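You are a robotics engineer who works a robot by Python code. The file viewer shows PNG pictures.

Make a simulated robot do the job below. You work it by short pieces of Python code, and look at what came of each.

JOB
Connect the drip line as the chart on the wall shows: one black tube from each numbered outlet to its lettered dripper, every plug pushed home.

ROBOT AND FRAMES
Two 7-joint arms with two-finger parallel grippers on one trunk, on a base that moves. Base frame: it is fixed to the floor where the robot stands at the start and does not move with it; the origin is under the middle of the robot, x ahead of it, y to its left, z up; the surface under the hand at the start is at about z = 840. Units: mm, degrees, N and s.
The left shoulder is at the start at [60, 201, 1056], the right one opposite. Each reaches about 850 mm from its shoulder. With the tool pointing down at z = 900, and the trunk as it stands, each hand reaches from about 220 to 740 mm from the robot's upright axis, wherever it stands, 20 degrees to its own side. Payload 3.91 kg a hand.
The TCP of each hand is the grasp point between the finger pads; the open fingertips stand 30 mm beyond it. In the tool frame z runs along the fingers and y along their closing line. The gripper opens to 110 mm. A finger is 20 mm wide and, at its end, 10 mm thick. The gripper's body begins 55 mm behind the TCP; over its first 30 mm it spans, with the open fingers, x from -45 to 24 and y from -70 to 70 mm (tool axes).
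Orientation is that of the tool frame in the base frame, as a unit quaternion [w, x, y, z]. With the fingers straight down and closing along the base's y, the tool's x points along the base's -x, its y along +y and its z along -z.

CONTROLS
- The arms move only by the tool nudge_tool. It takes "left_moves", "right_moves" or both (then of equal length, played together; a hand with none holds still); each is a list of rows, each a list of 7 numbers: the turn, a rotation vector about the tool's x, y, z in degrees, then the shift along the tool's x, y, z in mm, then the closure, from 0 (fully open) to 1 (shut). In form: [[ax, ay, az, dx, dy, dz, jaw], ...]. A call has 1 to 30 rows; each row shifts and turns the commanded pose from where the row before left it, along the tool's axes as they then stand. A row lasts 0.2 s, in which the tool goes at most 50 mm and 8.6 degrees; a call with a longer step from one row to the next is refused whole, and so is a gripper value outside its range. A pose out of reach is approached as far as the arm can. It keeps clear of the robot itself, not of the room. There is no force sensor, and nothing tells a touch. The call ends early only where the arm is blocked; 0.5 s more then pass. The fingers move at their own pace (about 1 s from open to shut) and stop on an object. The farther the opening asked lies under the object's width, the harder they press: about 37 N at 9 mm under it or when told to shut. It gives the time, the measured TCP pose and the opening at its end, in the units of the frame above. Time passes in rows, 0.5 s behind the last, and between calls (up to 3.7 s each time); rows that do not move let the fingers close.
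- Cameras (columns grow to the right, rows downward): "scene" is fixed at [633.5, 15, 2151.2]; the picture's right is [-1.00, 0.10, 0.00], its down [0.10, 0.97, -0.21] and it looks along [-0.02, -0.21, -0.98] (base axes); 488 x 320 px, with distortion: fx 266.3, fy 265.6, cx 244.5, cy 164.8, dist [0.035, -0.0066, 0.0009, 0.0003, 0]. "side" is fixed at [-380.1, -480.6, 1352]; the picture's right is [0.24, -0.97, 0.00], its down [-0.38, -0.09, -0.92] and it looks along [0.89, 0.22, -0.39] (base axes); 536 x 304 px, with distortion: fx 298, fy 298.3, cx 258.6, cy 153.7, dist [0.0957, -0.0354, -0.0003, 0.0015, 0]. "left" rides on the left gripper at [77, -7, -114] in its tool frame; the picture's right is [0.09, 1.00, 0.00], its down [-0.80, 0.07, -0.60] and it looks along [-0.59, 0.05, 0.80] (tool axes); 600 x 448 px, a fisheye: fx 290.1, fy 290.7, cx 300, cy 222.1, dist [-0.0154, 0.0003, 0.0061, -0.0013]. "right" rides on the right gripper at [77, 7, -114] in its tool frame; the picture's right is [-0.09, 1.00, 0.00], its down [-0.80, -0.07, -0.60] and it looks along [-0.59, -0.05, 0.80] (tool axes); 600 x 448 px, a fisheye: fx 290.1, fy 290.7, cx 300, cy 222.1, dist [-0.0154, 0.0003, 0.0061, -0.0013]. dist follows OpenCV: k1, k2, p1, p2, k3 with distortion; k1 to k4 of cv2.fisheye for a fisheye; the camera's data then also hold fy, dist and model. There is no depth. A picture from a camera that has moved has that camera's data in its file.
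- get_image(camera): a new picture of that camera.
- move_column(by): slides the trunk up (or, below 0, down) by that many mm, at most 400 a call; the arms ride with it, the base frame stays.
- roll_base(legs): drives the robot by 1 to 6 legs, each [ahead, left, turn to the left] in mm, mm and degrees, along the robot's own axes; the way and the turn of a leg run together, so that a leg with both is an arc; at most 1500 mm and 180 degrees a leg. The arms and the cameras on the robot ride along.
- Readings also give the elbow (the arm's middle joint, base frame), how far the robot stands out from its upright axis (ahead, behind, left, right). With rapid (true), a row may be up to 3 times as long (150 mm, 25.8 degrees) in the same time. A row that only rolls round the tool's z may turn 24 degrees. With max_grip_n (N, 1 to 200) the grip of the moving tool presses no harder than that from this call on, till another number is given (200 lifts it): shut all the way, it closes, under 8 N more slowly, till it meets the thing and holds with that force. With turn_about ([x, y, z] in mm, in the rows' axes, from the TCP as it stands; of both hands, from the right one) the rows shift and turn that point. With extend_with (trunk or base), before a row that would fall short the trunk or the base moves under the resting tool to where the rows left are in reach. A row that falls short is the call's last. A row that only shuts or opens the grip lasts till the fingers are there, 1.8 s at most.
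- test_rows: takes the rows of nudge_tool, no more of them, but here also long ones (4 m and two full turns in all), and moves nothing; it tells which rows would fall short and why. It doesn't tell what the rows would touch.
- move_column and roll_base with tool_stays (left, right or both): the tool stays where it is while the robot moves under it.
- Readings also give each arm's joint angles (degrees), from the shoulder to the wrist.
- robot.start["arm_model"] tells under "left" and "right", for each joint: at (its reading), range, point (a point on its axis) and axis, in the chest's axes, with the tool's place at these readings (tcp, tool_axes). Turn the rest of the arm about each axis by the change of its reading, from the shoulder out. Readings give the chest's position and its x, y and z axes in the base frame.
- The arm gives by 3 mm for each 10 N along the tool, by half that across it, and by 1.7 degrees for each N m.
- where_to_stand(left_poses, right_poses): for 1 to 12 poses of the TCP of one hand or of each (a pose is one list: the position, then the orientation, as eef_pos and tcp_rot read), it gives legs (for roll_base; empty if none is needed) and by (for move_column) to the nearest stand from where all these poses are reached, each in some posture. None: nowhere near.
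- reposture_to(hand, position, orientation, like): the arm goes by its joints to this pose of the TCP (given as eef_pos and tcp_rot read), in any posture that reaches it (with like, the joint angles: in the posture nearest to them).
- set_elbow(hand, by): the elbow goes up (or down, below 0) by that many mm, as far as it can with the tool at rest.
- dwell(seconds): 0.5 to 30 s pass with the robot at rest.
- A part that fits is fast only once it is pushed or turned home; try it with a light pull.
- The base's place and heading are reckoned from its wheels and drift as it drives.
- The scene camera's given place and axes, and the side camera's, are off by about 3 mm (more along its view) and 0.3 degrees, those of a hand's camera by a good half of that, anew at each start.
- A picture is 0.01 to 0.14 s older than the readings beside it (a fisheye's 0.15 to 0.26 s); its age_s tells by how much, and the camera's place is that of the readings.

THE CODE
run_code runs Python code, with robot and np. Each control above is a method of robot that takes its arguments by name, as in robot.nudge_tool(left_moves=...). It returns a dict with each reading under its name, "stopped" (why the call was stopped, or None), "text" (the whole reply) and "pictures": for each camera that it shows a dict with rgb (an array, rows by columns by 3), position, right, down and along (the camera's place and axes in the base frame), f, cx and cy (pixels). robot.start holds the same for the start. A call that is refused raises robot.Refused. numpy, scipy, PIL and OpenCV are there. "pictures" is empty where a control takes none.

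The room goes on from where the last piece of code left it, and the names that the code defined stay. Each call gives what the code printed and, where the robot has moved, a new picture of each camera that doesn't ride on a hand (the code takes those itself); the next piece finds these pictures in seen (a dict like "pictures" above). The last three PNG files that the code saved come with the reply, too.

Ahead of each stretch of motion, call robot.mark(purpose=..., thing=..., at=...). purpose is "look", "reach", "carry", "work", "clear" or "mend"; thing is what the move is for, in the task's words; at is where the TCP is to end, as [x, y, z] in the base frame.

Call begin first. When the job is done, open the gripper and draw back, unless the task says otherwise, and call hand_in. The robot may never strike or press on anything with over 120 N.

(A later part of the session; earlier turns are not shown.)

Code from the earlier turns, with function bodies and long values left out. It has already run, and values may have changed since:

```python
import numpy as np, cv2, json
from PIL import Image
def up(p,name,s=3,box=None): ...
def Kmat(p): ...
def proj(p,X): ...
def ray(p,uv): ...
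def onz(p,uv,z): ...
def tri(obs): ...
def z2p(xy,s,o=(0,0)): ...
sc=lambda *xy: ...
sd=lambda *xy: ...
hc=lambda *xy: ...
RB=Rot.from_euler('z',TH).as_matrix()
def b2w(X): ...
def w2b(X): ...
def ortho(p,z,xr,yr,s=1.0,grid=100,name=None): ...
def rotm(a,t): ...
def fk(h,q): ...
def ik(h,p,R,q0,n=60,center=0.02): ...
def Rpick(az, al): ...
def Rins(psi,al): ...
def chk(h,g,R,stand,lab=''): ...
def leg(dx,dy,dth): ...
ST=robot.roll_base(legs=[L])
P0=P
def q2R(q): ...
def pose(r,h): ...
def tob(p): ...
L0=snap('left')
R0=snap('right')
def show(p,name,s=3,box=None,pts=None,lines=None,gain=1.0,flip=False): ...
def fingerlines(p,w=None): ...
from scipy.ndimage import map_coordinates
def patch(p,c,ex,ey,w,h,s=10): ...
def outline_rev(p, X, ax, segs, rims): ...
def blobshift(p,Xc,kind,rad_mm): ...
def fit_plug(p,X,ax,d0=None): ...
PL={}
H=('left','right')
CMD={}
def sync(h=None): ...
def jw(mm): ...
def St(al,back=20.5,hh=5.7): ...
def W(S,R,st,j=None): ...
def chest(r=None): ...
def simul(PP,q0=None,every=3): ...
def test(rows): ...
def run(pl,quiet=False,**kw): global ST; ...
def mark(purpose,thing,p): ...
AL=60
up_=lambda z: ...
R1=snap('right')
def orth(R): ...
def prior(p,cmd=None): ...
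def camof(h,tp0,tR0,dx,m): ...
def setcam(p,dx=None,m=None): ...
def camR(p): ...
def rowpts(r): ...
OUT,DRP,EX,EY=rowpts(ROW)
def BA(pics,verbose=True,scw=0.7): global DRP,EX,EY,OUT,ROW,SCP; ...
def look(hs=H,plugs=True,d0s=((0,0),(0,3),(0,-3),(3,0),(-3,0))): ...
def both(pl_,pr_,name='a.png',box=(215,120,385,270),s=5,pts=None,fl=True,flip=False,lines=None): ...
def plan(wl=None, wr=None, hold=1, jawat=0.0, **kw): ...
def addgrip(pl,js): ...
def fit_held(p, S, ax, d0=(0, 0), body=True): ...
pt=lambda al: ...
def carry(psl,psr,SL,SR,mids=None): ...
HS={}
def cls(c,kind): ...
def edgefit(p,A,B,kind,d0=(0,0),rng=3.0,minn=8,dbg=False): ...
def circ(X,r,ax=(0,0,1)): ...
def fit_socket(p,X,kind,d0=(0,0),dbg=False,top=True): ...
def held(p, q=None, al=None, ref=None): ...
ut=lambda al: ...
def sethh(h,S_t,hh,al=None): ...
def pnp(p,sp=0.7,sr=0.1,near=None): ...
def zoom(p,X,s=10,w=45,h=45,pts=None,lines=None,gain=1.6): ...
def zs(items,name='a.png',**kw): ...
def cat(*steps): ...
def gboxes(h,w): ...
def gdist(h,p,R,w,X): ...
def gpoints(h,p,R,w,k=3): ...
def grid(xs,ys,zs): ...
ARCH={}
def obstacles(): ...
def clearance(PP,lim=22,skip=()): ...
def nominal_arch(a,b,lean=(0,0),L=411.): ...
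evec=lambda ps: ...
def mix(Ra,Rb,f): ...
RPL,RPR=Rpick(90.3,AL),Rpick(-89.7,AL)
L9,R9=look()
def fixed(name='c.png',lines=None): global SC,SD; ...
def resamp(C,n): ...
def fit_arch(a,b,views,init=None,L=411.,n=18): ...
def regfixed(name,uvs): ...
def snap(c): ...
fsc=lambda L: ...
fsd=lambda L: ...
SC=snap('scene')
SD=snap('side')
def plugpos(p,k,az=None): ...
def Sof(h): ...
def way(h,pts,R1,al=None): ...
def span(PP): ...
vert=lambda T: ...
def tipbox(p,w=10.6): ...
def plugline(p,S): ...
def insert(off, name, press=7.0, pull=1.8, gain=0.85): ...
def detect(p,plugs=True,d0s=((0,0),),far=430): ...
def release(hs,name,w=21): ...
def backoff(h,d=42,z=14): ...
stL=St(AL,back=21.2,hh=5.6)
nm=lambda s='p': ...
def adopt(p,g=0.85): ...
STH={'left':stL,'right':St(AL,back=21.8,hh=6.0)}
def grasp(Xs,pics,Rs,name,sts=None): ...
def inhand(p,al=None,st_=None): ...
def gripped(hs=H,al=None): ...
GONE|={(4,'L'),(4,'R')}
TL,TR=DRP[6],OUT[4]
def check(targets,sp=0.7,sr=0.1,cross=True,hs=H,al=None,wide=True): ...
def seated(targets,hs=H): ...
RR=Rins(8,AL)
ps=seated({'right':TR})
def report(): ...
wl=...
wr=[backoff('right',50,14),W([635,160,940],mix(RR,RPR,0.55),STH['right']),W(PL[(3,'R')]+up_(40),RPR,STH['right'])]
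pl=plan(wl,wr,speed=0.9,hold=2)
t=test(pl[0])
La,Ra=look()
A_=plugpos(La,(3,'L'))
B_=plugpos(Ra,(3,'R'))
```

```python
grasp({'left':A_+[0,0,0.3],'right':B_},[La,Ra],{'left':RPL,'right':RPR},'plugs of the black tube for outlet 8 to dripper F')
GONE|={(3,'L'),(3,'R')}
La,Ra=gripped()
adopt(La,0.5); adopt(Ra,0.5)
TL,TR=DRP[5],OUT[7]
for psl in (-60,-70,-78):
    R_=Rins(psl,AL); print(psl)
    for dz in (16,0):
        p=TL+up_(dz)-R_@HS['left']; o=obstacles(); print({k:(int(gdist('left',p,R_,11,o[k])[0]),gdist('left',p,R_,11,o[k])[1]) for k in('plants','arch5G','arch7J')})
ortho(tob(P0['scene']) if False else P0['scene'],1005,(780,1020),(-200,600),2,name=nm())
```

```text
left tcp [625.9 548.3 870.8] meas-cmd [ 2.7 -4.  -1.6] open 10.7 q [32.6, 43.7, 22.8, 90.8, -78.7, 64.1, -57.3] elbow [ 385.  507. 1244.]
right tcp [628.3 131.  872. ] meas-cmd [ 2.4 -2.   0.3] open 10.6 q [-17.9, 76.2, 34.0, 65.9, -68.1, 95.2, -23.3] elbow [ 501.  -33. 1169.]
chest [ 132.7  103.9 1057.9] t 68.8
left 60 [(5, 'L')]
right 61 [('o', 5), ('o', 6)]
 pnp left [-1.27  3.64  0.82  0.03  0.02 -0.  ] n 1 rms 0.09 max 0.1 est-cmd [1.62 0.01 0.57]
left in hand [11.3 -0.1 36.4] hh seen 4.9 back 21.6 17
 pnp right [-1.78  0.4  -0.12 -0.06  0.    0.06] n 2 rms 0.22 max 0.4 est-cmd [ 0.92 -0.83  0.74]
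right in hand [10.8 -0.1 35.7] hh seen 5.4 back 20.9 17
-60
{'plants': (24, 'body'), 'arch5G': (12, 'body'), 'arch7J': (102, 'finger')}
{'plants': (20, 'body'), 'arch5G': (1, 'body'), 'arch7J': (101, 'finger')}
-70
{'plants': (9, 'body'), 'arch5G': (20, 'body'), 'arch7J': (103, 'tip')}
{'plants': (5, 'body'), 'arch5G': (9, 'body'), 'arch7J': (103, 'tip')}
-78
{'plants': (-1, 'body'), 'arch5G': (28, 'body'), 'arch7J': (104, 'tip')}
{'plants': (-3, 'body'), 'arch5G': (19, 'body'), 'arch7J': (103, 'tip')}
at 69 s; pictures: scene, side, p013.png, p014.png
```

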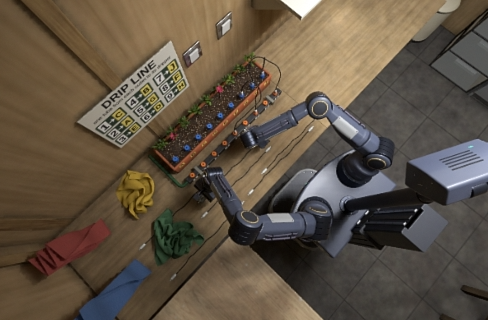

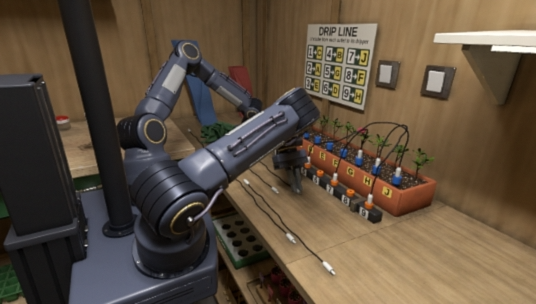

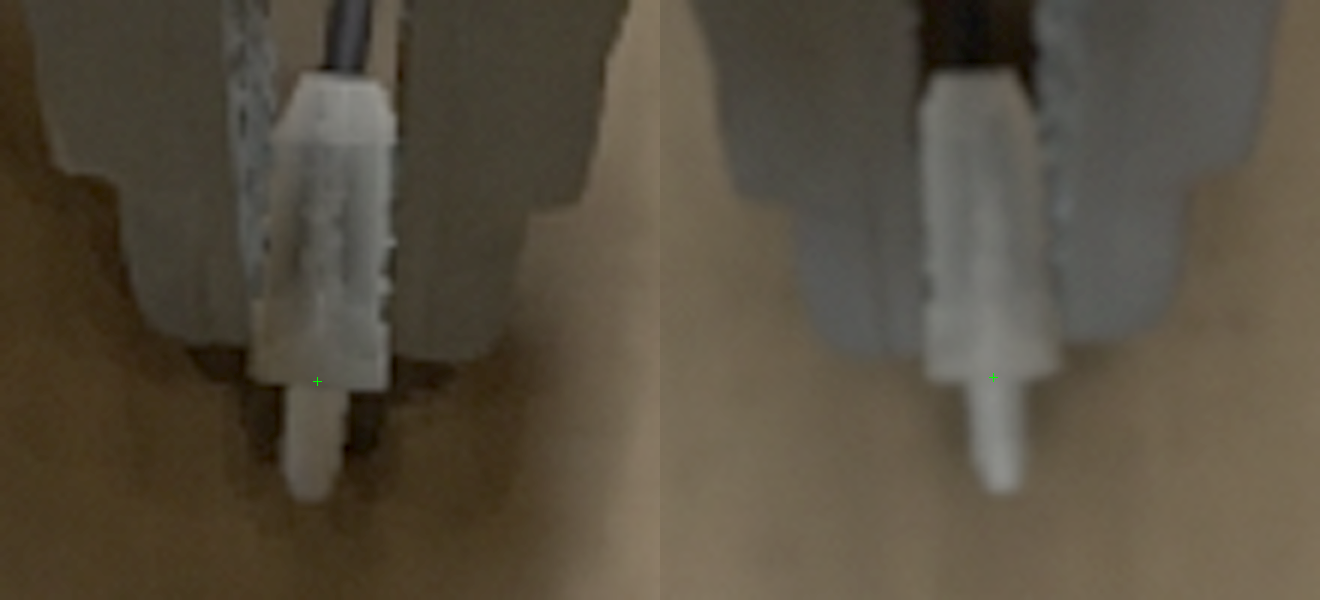

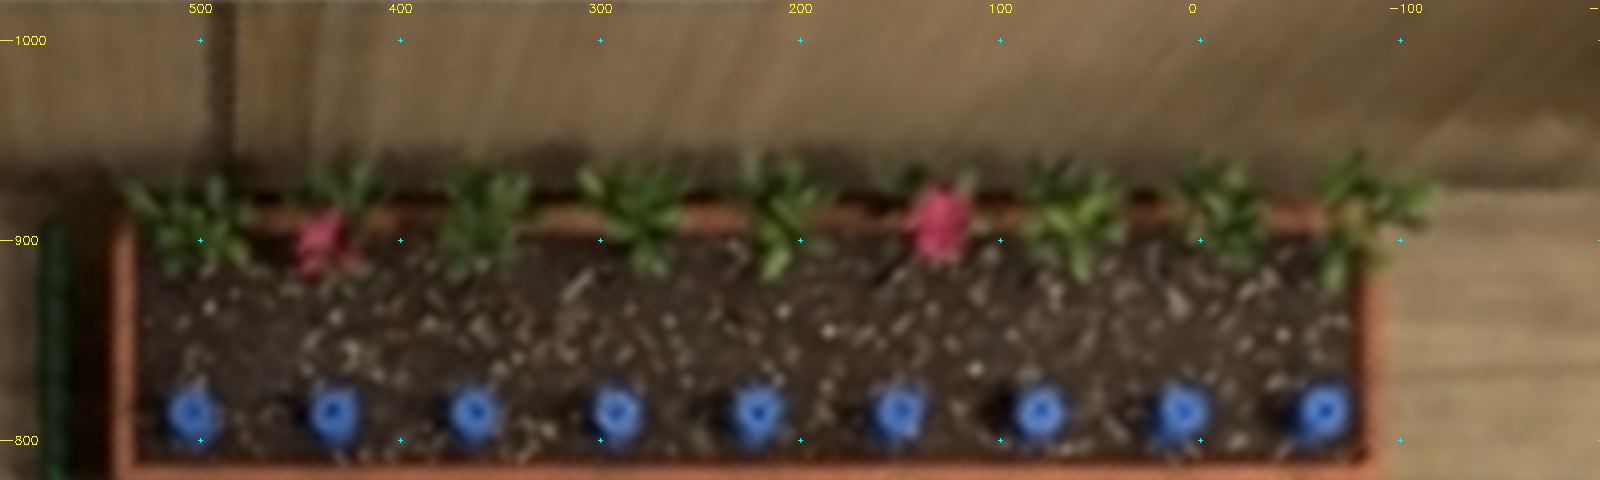

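```python
OFF=np.array([-1.2,1.0,0.])
def w2b(X): return np.array(X,float)@RB+OFF
def b2w(X): return (np.array(X,float)-OFF)@RB.T
def tob(p):
    p=dict(p); p['position']=w2b(p['position'])
    for k in('right','down','along'): p[k]=np.array(p[k])@RB
    return p
RL,RR=Rins(-65,AL),Rins(12,AL)
wl=way('left',[(Sof('left')+[-3,-25,55],0.04),([700,370,1030],0.55),([805,205,1040],0.97),(TL+[-2,10,38],1),(TL+up_(16),1)],RL)
wr=way('right',[(Sof('right')+[-8,-3,55],0.04),([630,45,975],0.55),([665,-12,965],0.95),(TR+[-18,-4,36],1),(TR+up_(16),1)],RR)
pl=plan(wl,wr,speed=0.8,hold=2); print(len(pl[0]['left'])); clearance(pl[1]); simul(pl[1],every=5); t=test(pl[0]); print(t); span(pl[1])
```

```text
25
  near: left sockets row 22 / 25 20 tip [820. 141. 948.] 
  near: left plants row 22 / 25 16 body [ 885.  230. 1030.] 
  near: left arch5G row 22 / 25 16 body [738. 180. 986.] [219, 229, 236, 241, 238, 233, 229, 226, 213, 199, 185, 171, 152, 134, 117, 103, 91, 82, 78, 67, 57, 29, 16, 16, 16]
  near: right sockets row 22 / 25 20 tip [733. -18. 884.] 
  hand-hand min 70 at row 0
left 4 [ 28.  34.  27.  86. -53.  68. -69.] e0 wrist [ 636.  436. 1168.]
left 9 [ 26.  33.  32.  74. -29.  72. -72.] e0 wrist [ 657.  435. 1243.]
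left 14 [ 25.  40.  37.  67. -11.  64. -70.] e0 wrist [ 688.  421. 1236.]
left 19 [ 23.  54.  42.  64.   1.  47. -72.] e0 wrist [ 729.  369. 1159.]
left 24 [ 19.  62.  41.  62.   1.  40. -75.] e0 wrist [ 745.  326. 1094.]
right 4 [-17.  55.  28.  81. -56.  80. -13.] e0 wrist [ 599.  167. 1147.]
right 9 [-12.  36.  23. 100. -54.  53.   6.] e0 wrist [ 553.   69. 1189.]
right 14 [-14.  24.   7. 116. -75.  22.  44.] e0 wrist [ 506.  -12. 1165.]
right 19 [  14.   32.   28.  124. -150.   35.  122.] e0 wrist [ 490.  -55. 1089.]
right 24 [  27.   52.   41.  115. -155.   44.  112.] e0 wrist [ 538.  -50. 1030.]
every row is in reach
span [412 401 389 377 366 355 344 334 325 316 308 300 293 287 281 277 272 269 266 247 222 200 188 188 188]
at 69 s; pictures: scene, side
```

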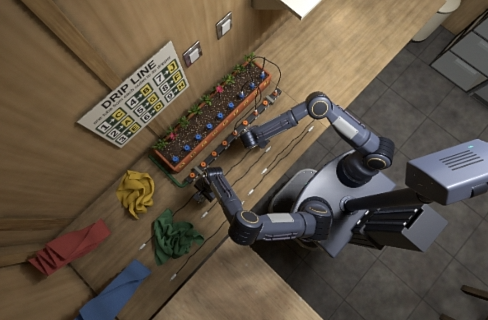

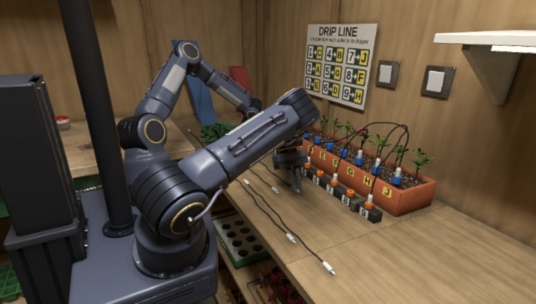

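```python
for psr in (28,38):
    RR=Rins(psr,AL)
    wr=way('right',[(Sof('right')+[-8,-3,55],0.04),([632,30,975],0.5),([672,-28,965],0.92),(TR+[-16,-9,36],1),(TR+up_(16),1)],RR)
    pl=plan(wl,wr,speed=0.8,hold=2); print(psr,len(pl[0]['left'])); clearance({'right':pl[1]['right']}); simul({'right':pl[1]['right']},every=3)
```

```text
28 23
  near: right sockets row 20 / 23 20 tip [727.  -1. 884.] 
  near: right arch9H row 20 / 23 10 body [735. -97. 994.] [198, 198, 191, 182, 175, 167, 154, 142, 133, 126, 116, 108, 101, 95, 89, 85, 76, 62, 40, 20, 9, 9, 9]
  hand-hand min 75 at row 0
right 2 [-19.  64.  30.  73. -59.  90. -21.] e0 wrist [ 613.  204. 1123.]
right 5 [-12.  49.  29.  87. -54.  73. -14.] e0 wrist [ 596.  122. 1168.]
right 8 [ -4.  35.  29.  98. -49.  56.  -9.] e0 wrist [ 571.   43. 1197.]
right 11 [  4.  26.  26. 107. -47.  35.  -5.] e0 wrist [ 546.  -28. 1189.]
right 14 [  9.  23.  19. 116. -48.  10.   2.] e0 wrist [ 524.  -85. 1153.]
right 17 [  2.  27.   0. 119. -42. -17.   3.] e0 wrist [ 518. -117. 1096.]
right 20 [  0.  42.  -3. 111. -34. -29.  -1.] e0 wrist [ 557. -103. 1030.]
right 22 [  0.  42.  -3. 111. -34. -28.  -2.] e0 wrist [ 557. -103. 1030.]
38 23
  near: right sockets row 20 / 23 20 tip [740. -18. 884.] 
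  near: right arch9H row 20 / 23 -2 body [735. -97. 994.] [198, 198, 191, 181, 174, 167, 153, 140, 129, 121, 109, 98, 90, 84, 78, 73, 68, 49, 25, 4, -1, -1, -1]
  hand-hand min 75 at row 0
right 2 [-19.  64.  30.  73. -59.  90. -22.] e0 wrist [ 614.  205. 1122.]
right 5 [-11.  49.  30.  86. -53.  74. -18.] e0 wrist [ 600.  120. 1169.]
right 8 [ -2.  36.  31.  96. -47.  57. -16.] e0 wrist [ 579.   36. 1199.]
right 11 [ 10.  28.  31. 105. -40.  37. -18.] e0 wrist [ 558.  -41. 1191.]
right 14 [ 25.  26.  36. 112. -31.  16. -25.] e0 wrist [ 540. -106. 1154.]
right 17 [ 39.  35.  43. 114. -27.  -1. -32.] e0 wrist [ 538. -144. 1095.]
right 20 [ 34.  49.  37. 107. -30.  -9. -33.] e0 wrist [ 576. -133. 1030.]
right 22 [ 34.  48.  37. 107. -30.  -9. -33.] e0 wrist [ 576. -133. 1030.]
at 69 s; pictures: none, as the robot has not moved
```

```python
RR=Rins(25,AL)
wr=way('right',[(Sof('right')+[-8,-3,55],0.04),([632,25,975],0.5),([672,-32,965],0.9),(TR+[-16,-9,36],1),(TR+up_(16),1)],RR)
pl=plan(wl,wr,speed=0.8,hold=2); t=test(pl[0]); print(t)
if t.startswith('every'):
    mark('carry','black tube to dripper F and outlet 8',wl[-1][0]); run(pl)
    ps,off=check({'left':TL,'right':TR}); fixed(nm())
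```

```text
every row is in reach
left tcp [820.6 162.1 990.9] meas-cmd [ 0.3 -2.8 -0.7] open 10.7 q [24.1, 66.3, 53.9, 62.7, -17.4, 40.1, -64.6] elbow [ 471.  474. 1140.]
right tcp [711.9 -17.6 926.3] meas-cmd [-1.2  0.9 -0.7] open 10.6 q [43.7, 60.9, 58.5, 112.8, -149.4, 32.9, 82.3] elbow [ 404. -345. 1140.]
chest [ 131.8  103.7 1055.7] t 74.1
left 62 [('o', 6), ('d', 4)]
right 63 [('o', 4), ('o', 5), ('o', 6), ('o', 7), ('o', 8), ('d', 4), ('d', 5), ('d', 8)]
 pnp left [ 0.56 -0.48  0.31 -0.02 -0.02  0.03] n 2 rms 0.05 max 0.1 est-cmd [ 1.11 -3.13  0.22]
 pnp right [-0.69 -1.43  0.4  -0.03  0.01  0.13] n 8 rms 0.32 max 0.8 est-cmd [-1.37 -0.76  0.09]
  held left by left [ 0.2 -0.6] 15 -0.42 0.14
   left in tool [11.6  0.  36.6] was [11.3 -0.1 36.4]
left shoulder - socket [ 1.4 -2.9 15.8]
  held right by right [-0.4  0.4] 14 -0.15 0.17
   right in tool [10.6 -0.3 35.6] was [10.8 -0.1 35.7]
right shoulder - socket [-1.2 -0.9 16.3]
at 74 s; pictures: scene, side, p015.png, p016.png, p017.png
```

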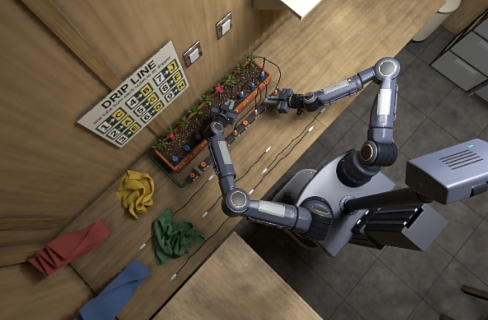

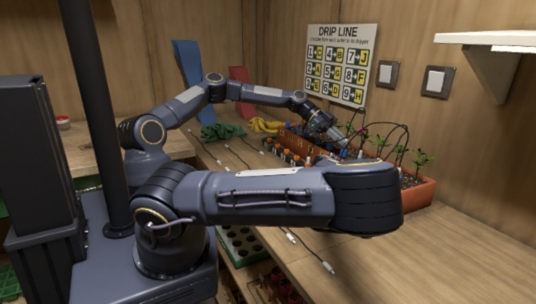

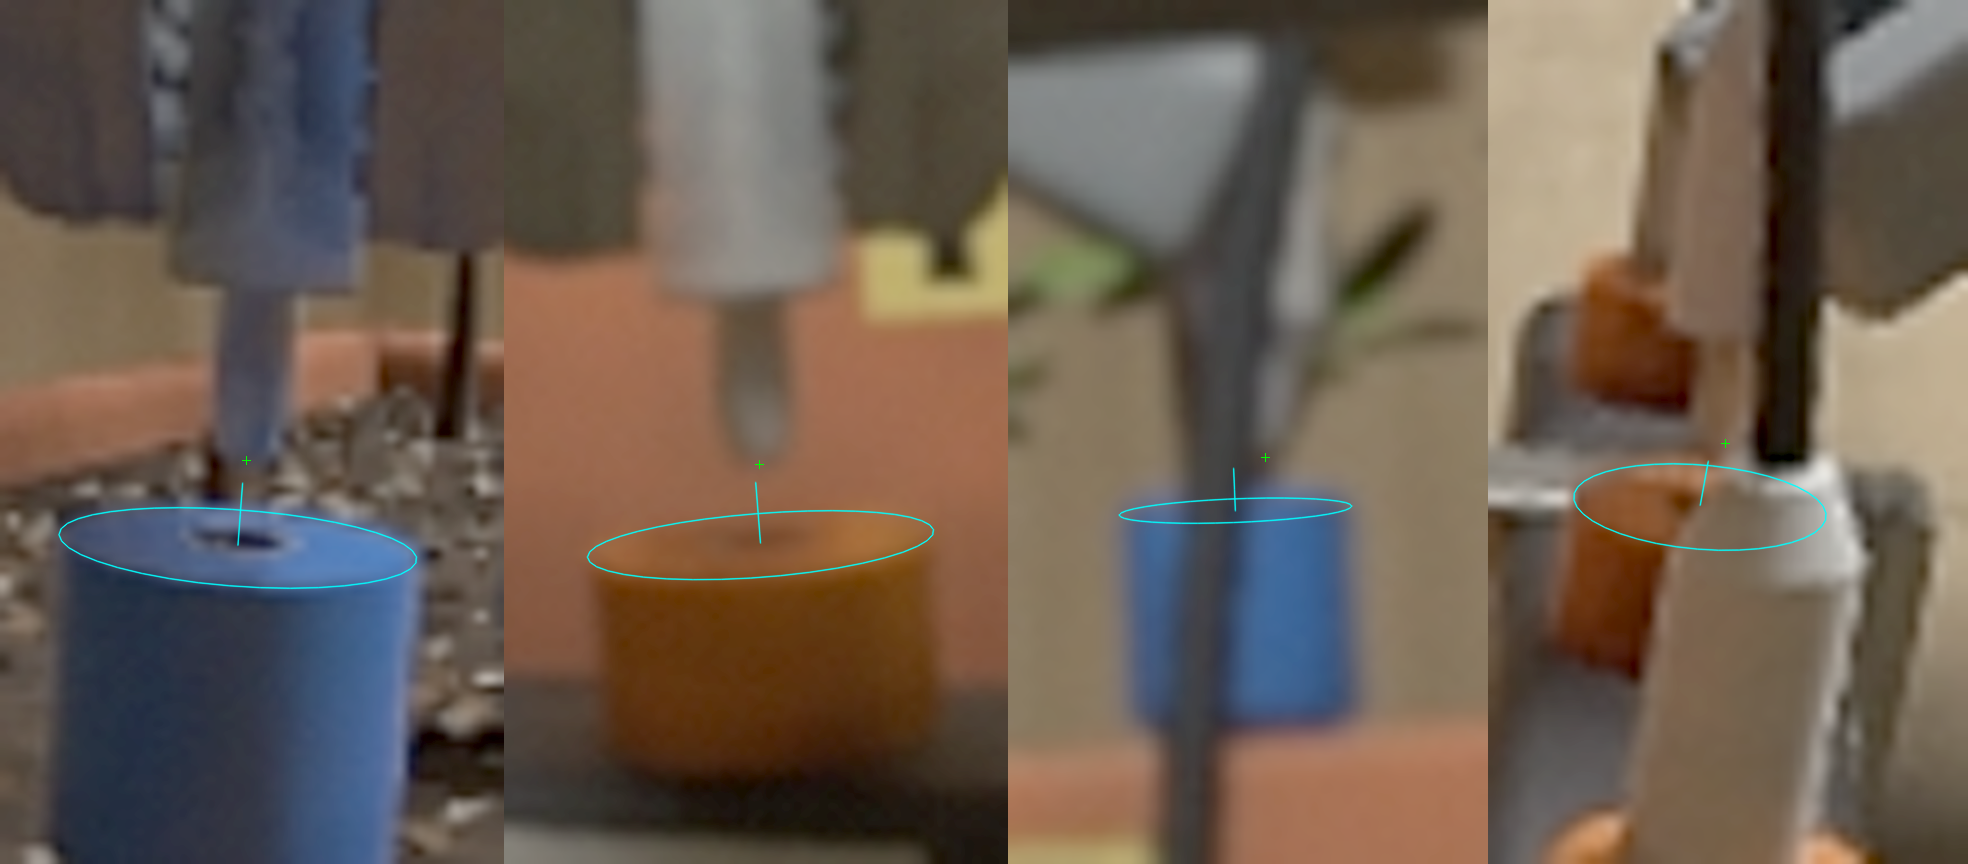

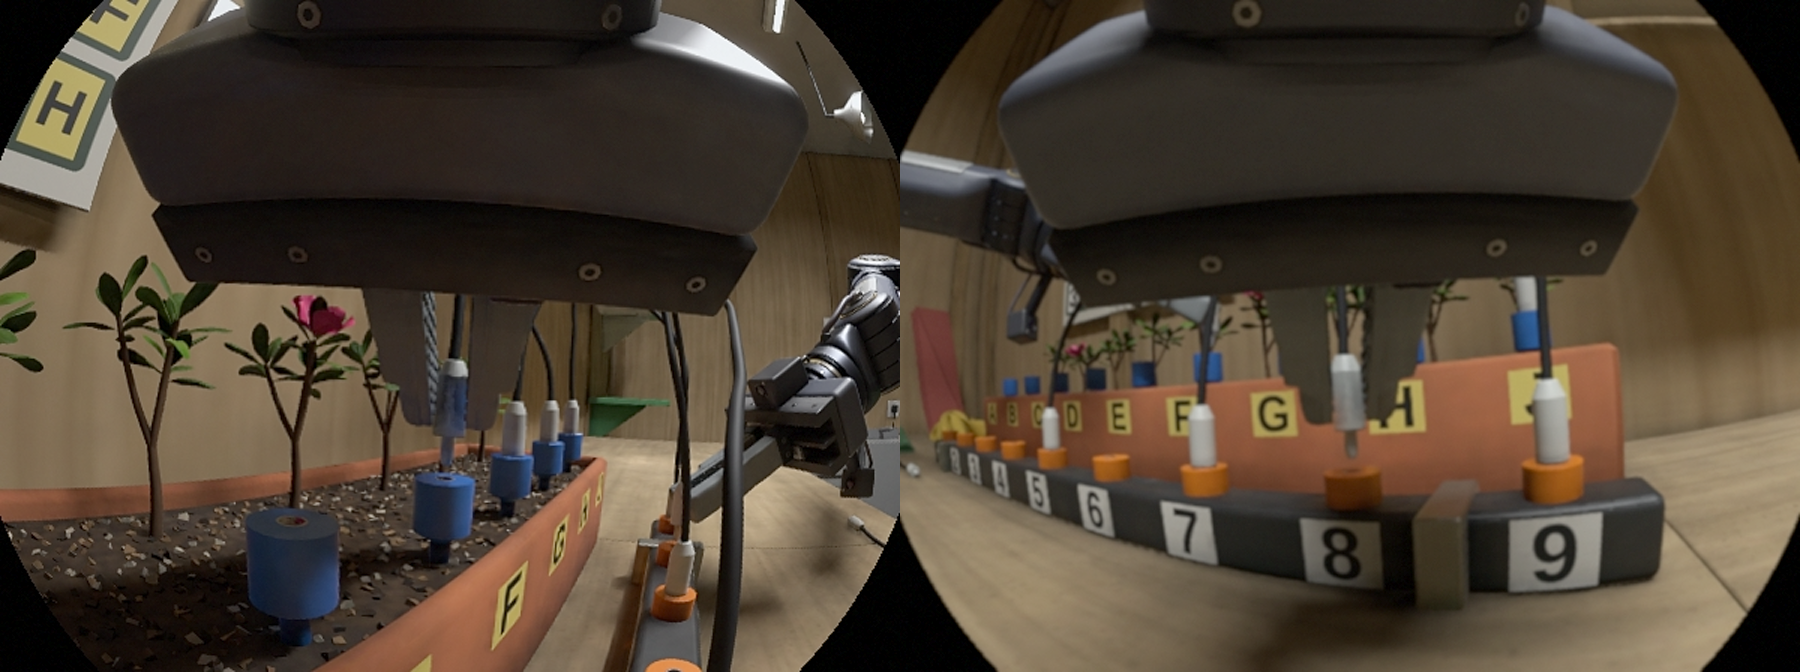

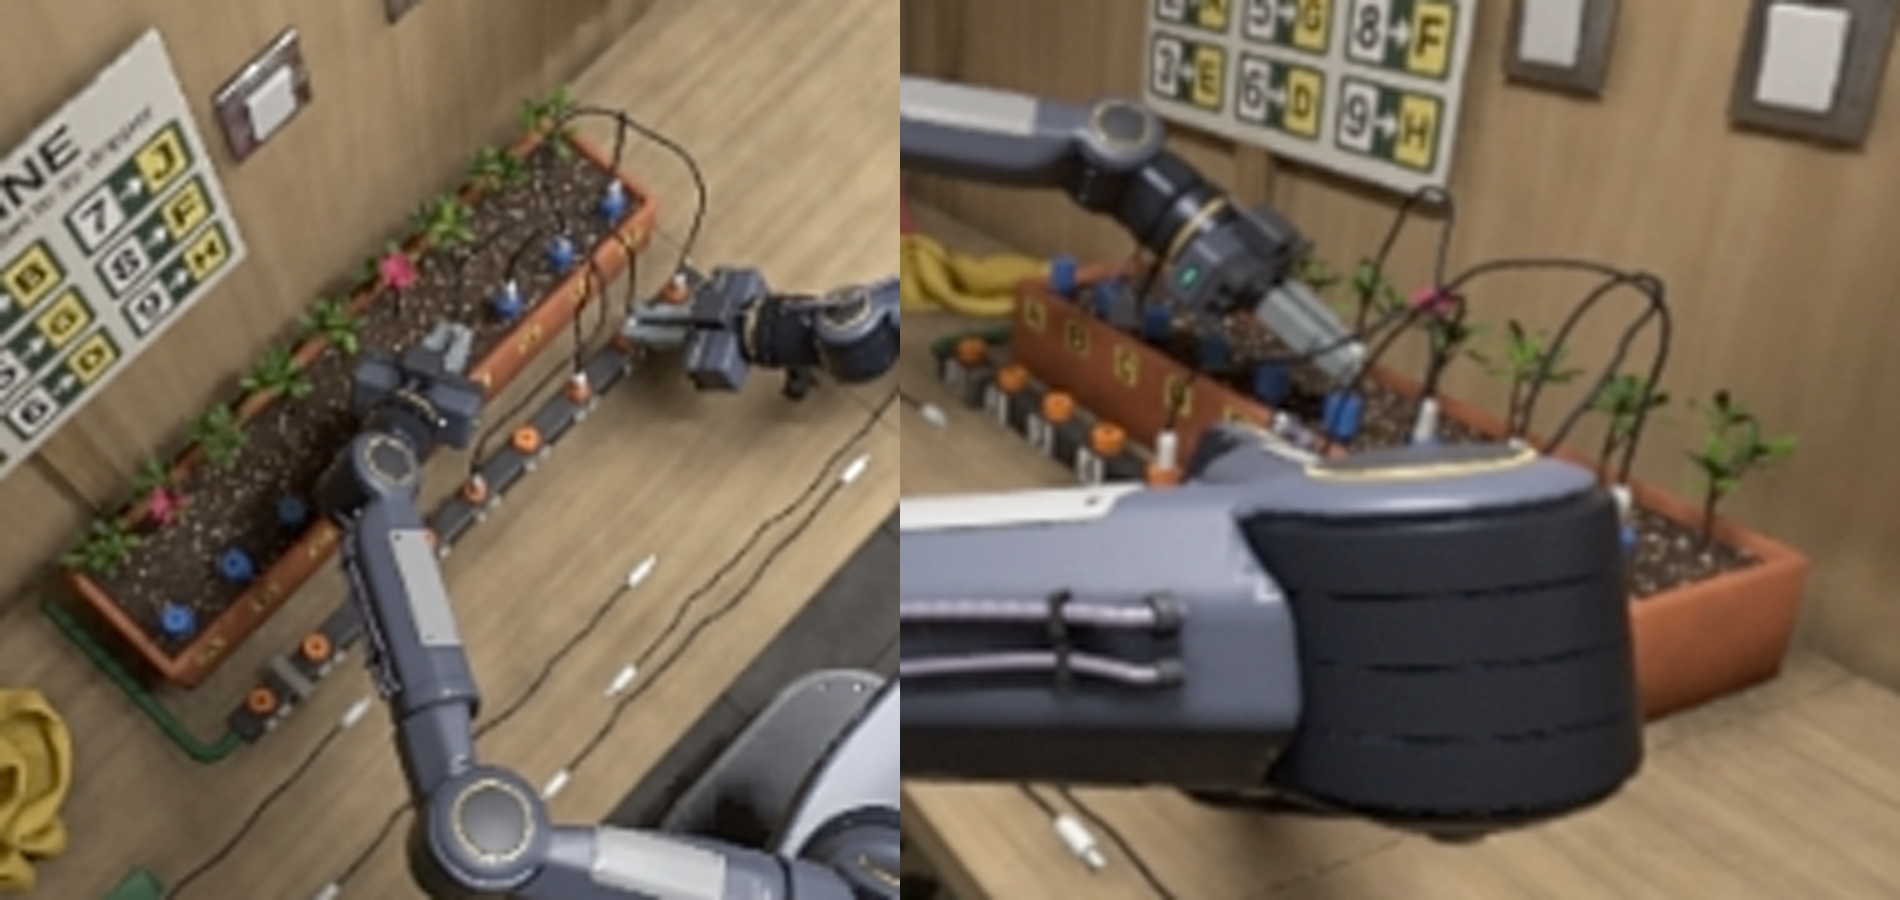

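```python
insert({'left':np.array([1.35,-3.15,15.8]),'right':np.array([-1.1,-0.5,16.3])},'push plugs home in dripper F and outlet 8, then a light pull',gain=0.92)
ps=seated({'left':TL,'right':TR})
```

```text
left tcp [819.4 163.8 974.7] meas-cmd [ 0.3 -4.  -2.9] open 10.7 q [25.5, 68.2, 55.3, 63.2, -19.1, 39.7, -65.1] elbow [ 471.  475. 1126.]
right tcp [712.8 -17.  911.1] meas-cmd [-1.2  1.1 -1.4] open 10.6 q [44.2, 63.5, 58.1, 112.2, -151.4, 33.3, 81.9] elbow [ 407. -347. 1122.]
chest [ 131.5  102.3 1054.4] t 76.6
left 66 [('o', 6)]
right 67 [('o', 4), ('o', 5), ('o', 6), ('o', 7), ('o', 8), ('d', 5)]
 pnp left [ 0.35 -0.11  0.2  -0.02 -0.01  0.03] n 1 rms 0.02 max 0.0 est-cmd [ 1.08 -3.59 -1.94]
 pnp right [-0.55 -0.94 -0.51  0.02  0.11  0.09] n 6 rms 0.25 max 0.4 est-cmd [-1.11 -0.45 -1.28]
left shoulder (if not slipped) - socket [-0.1 -0.7  0. ]
right shoulder (if not slipped) - socket [-0.2  0.1  0.2]
at 77 s; pictures: scene, side, p018.png
```

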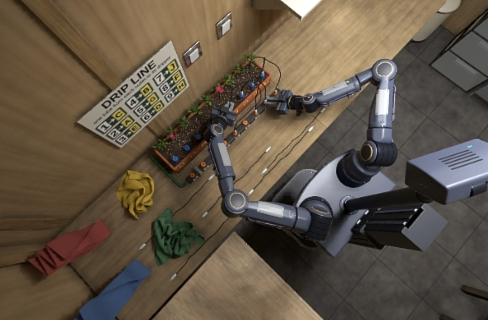

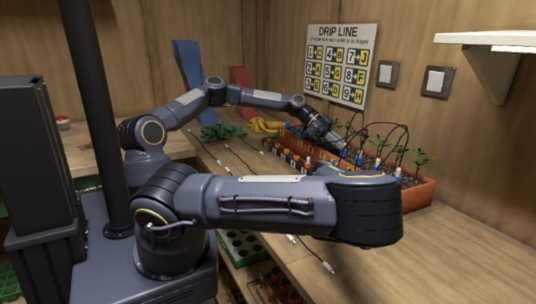

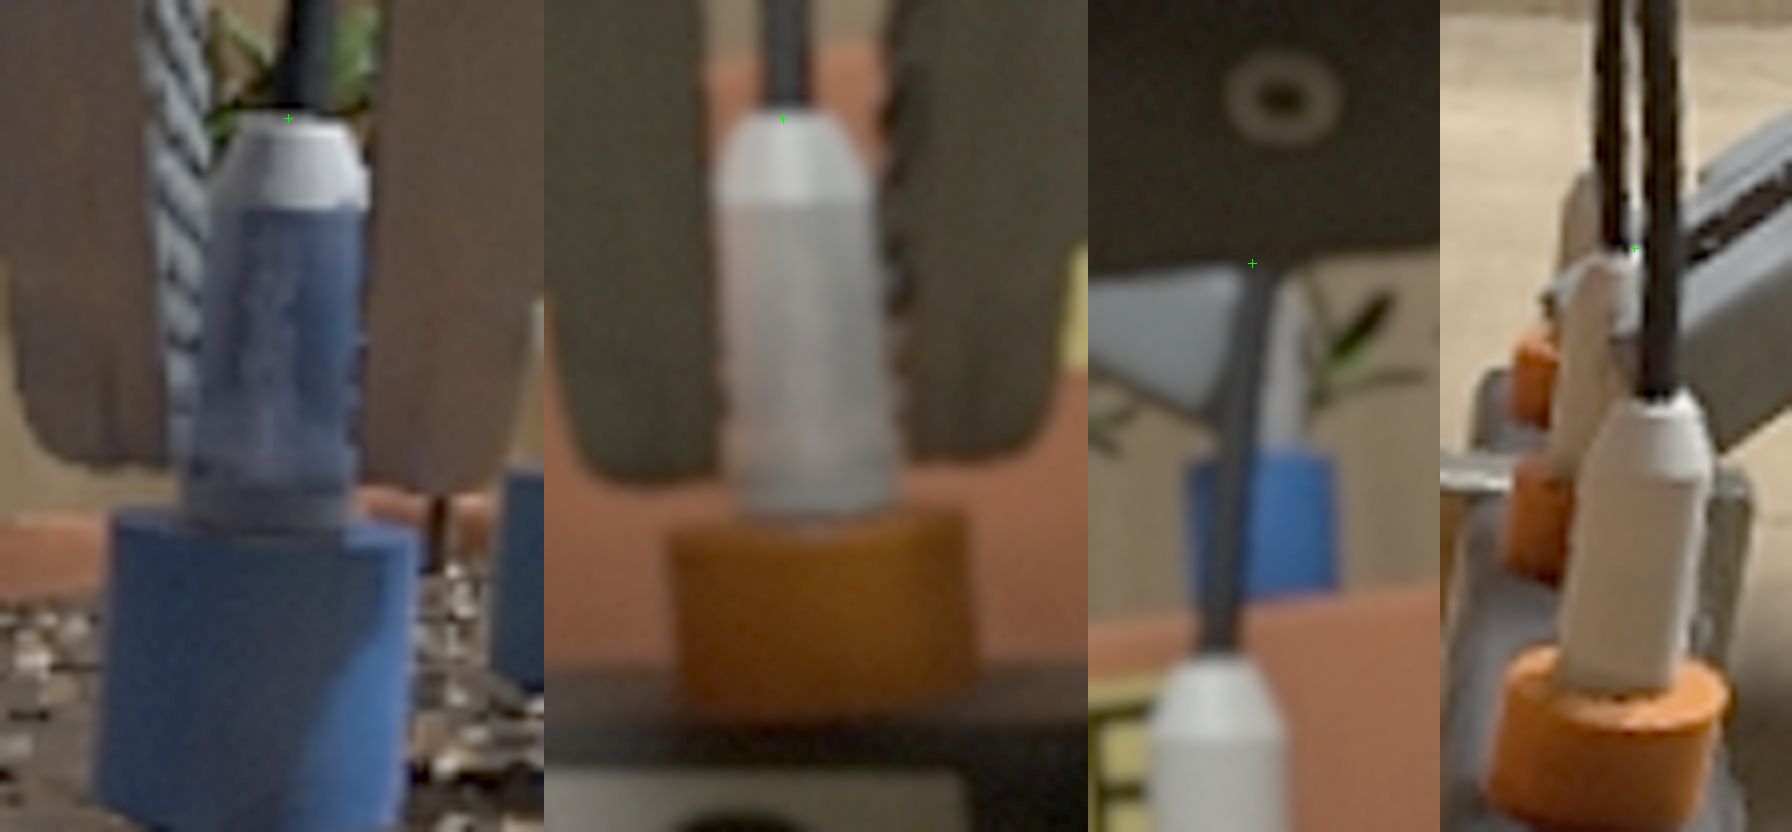

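```python
k=(7,'R'); print(PL[k],PL[(6,'L')],PL[(7,'L')],PL[(6,'R')])
ims=[patch(p,np.r_[PL[k][:2]+[0,21],843],(0,1,0),(-1,0,0),120,70,7) for p in (L0,R1)]
ims2=[patch(p,np.r_[PL[(6,'L')][:2]+[0,-21],843],(0,1,0),(-1,0,0),120,70,7) for p in (L0,L9)]
Image.fromarray(np.vstack([np.hstack(ims),np.hstack(ims2)])).save(nm())
def tubeX(p,Y,x0,x1,z=842.8):
    xs=np.arange(x0,x1,0.25); u=proj(p,np.c_[xs,np.full(len(xs),Y),np.full(len(xs),z)])
    g=map_coordinates(p['rgb'].astype(float).mean(2),[u[:,1],u[:,0]],order=1); w=np.maximum(0.65*np.median(g)-g,0); return (xs*w).sum()/max(w.sum(),1e-9)
for p in (L0,R0,R1): print([round(tubeX(p,Y,489,520),1) for Y in (-90,-75,-65,-55,-30,0,30,60,100)])
print([round(tubeX(L0,Y,465,493),1) for Y in (220,230,240,250,260)])
```

```text
[478.8 -87.4 846.7] [499.9 261.3 846.7] [476.2 384.1 846.7] [ 501.6 -210.9  846.7]
[np.float64(501.3), np.float64(501.7), np.float64(500.9), np.float64(499.4), np.float64(496.8), np.float64(497.7), np.float64(504.3), np.float64(502.7), np.float64(503.7)]
[np.float64(500.4), np.float64(500.9), np.float64(499.8), np.float64(497.8), np.float64(495.8), np.float64(497.9), np.float64(504.0), np.float64(502.2), np.float64(503.1)]
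[np.float64(502.1), np.float64(502.8), np.float64(501.7), np.float64(500.3), np.float64(497.5), np.float64(499.3), np.float64(0.0), np.float64(0.0), np.float64(0.0)]
[np.float64(480.3), np.float64(479.8), np.float64(479.8), np.float64(481.9), np.float64(483.6)]
at 77 s; pictures: p019.png
```

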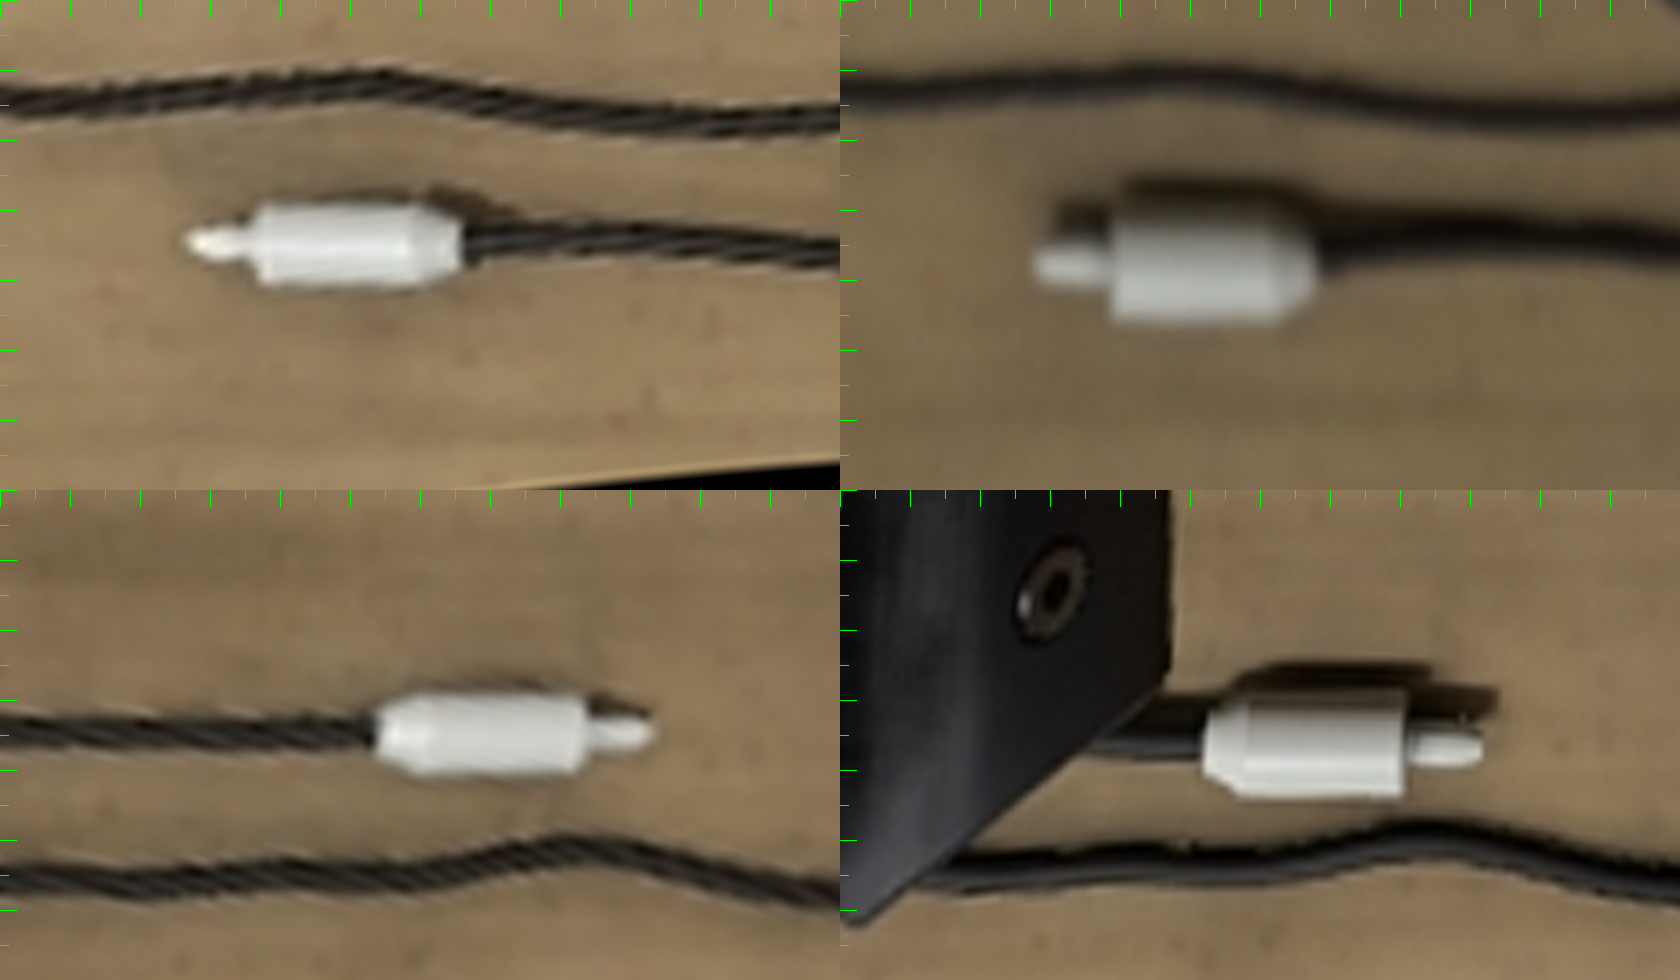

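```python
ARCH['8F']=nominal_arch(OUT[7],DRP[5],(0,0))
release(H,'plugs in dripper F and outlet 8',17)
CMD['left'][0]=CMD['left'][0]+[1.2,-3.2,0]; CMD['right'][0]=CMD['right'][0]+[-1.1,-0.5,0]
wl=[backoff('left',45,24),W([680,310,1010],mix(RL,RPL,0.45),stL),W(PL[(7,'L')]+up_(36),RPL,stL)]
wr=[backoff('right',50,14),W([590,-65,935],mix(RR,RPR,0.5),STH['right']),W(PL[(7,'R')]+up_(36),RPR,STH['right'])]
pl=plan(wl,wr,speed=0.9,hold=2); print(len(pl[0]['left'])); clearance(pl[1]); simul(pl[1],every=4); t=test(pl[0]); print(t)
if t.startswith('every'):
    mark('reach','black tube for outlet 3 to dripper E',wl[-1][0]); run(pl)
    La,Ra=look()
    for p in (La,Ra): pnp(p)
    A_=plugpos(La,(7,'L')); B_=plugpos(Ra,(7,'R'))
    both(La,Ra,name=nm(),pts=[A_,B_],box=(205,110,395,270),s=4)
    fixed(nm(),lines=list(ARCH.values()))
```

```text
20
  near: left sockets row 0 / 20 17 tip [822. 148. 948.] 
  near: left plants row 0 / 20 21 body [ 885.  240. 1030.] 
  near: left arch8F row 0 / 20 13 tip [831. 141. 976.] [13, 37, 60, 81, 101, 123, 145, 167, 189, 199, 205, 214, 228, 241, 256, 261, 268, 274, 274, 274]
  near: right manifold row 0 / 20 20 tip [720. -23. 872.] 
  near: right sockets row 0 / 20 15 tip [725.  -8. 884.] 
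  near: right arch8F row 0 / 20 15 tip [736.  -8. 912.] [14, 40, 56, 68, 79, 90, 102, 113, 125, 127, 127, 129, 134, 142, 153, 166, 179, 185, 185, 185]
  hand-hand min 66 at row 17
left 3 [ 30.  54.  51.  71. -18.  48. -64.] e0 wrist [ 704.  376. 1147.]
left 7 [ 27.  38.  43.  78. -23.  61. -62.] e0 wrist [ 661.  378. 1218.]
left 11 [ 21.  26.  32.  96. -35.  63. -56.] e0 wrist [ 596.  337. 1211.]
left 15 [  7.  26.  20. 120. -58.  63. -35.] e0 wrist [ 508.  273. 1124.]
left 19 [ -0.  30.  13. 127. -66.  64. -25.] e0 wrist [ 477.  254. 1086.]
right 3 [  48.   45.   58.  122. -126.   27.   63.] e0 wrist [ 507. -117. 1072.]
right 7 [ 31.  27.  45. 118. -65.  32.   3.] e0 wrist [ 513.  -95. 1143.]
right 11 [ 19.  28.  41. 117. -59.  55. -11.] e0 wrist [ 511.  -44. 1154.]
right 15 [  2.  37.  32. 120. -62.  72. -13.] e0 wrist [ 490.   22. 1108.]
right 19 [ -6.  40.  25. 121. -61.  74. -14.] e0 wrist [ 478.   43. 1085.]
every row is in reach
left tcp [475.8 359.8 907.3] meas-cmd [-0.6  3.3 -0.8] open 16.6 q [12.5, 32.2, 27.9, 127.0, -70.5, 70.5, -21.6] elbow [ 365.  439. 1312.]
right tcp [479.6 -58.8 905.8] meas-cmd [ 0.9  0.4 -1.9] open 16.8 q [-0.8, 42.0, 31.1, 120.9, -64.0, 77.0, -11.5] elbow [ 415. -180. 1293.]
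chest [ 131.3  103.7 1056.5] t 82.5
left 68 [('o', 0), ('o', 1), ('o', 2), (8, 'R'), (9, 'R')]
right 69 [('o', 5), ('o', 6), ('o', 7), ('o', 8)]
 pnp left [ 1.06 -1.88 -1.01 -0.05  0.02 -0.02] n 5 rms 0.22 max 0.4 est-cmd [-0.    1.34 -1.24]
 pnp right [-0.26 -0.03 -0.52 -0.12  0.05  0.05] n 4 rms 0.30 max 0.6 est-cmd [ 0.3   0.7  -0.91]
(7, 'L') [476.3 384.3 846.7] was [476.2 384.1 846.7] 17 0.17
(7, 'R') [478.5 -87.4 846.7] was [478.8 -87.4 846.7] 17 0.10
at 82 s; pictures: scene, side, p020.png, p021.png
```

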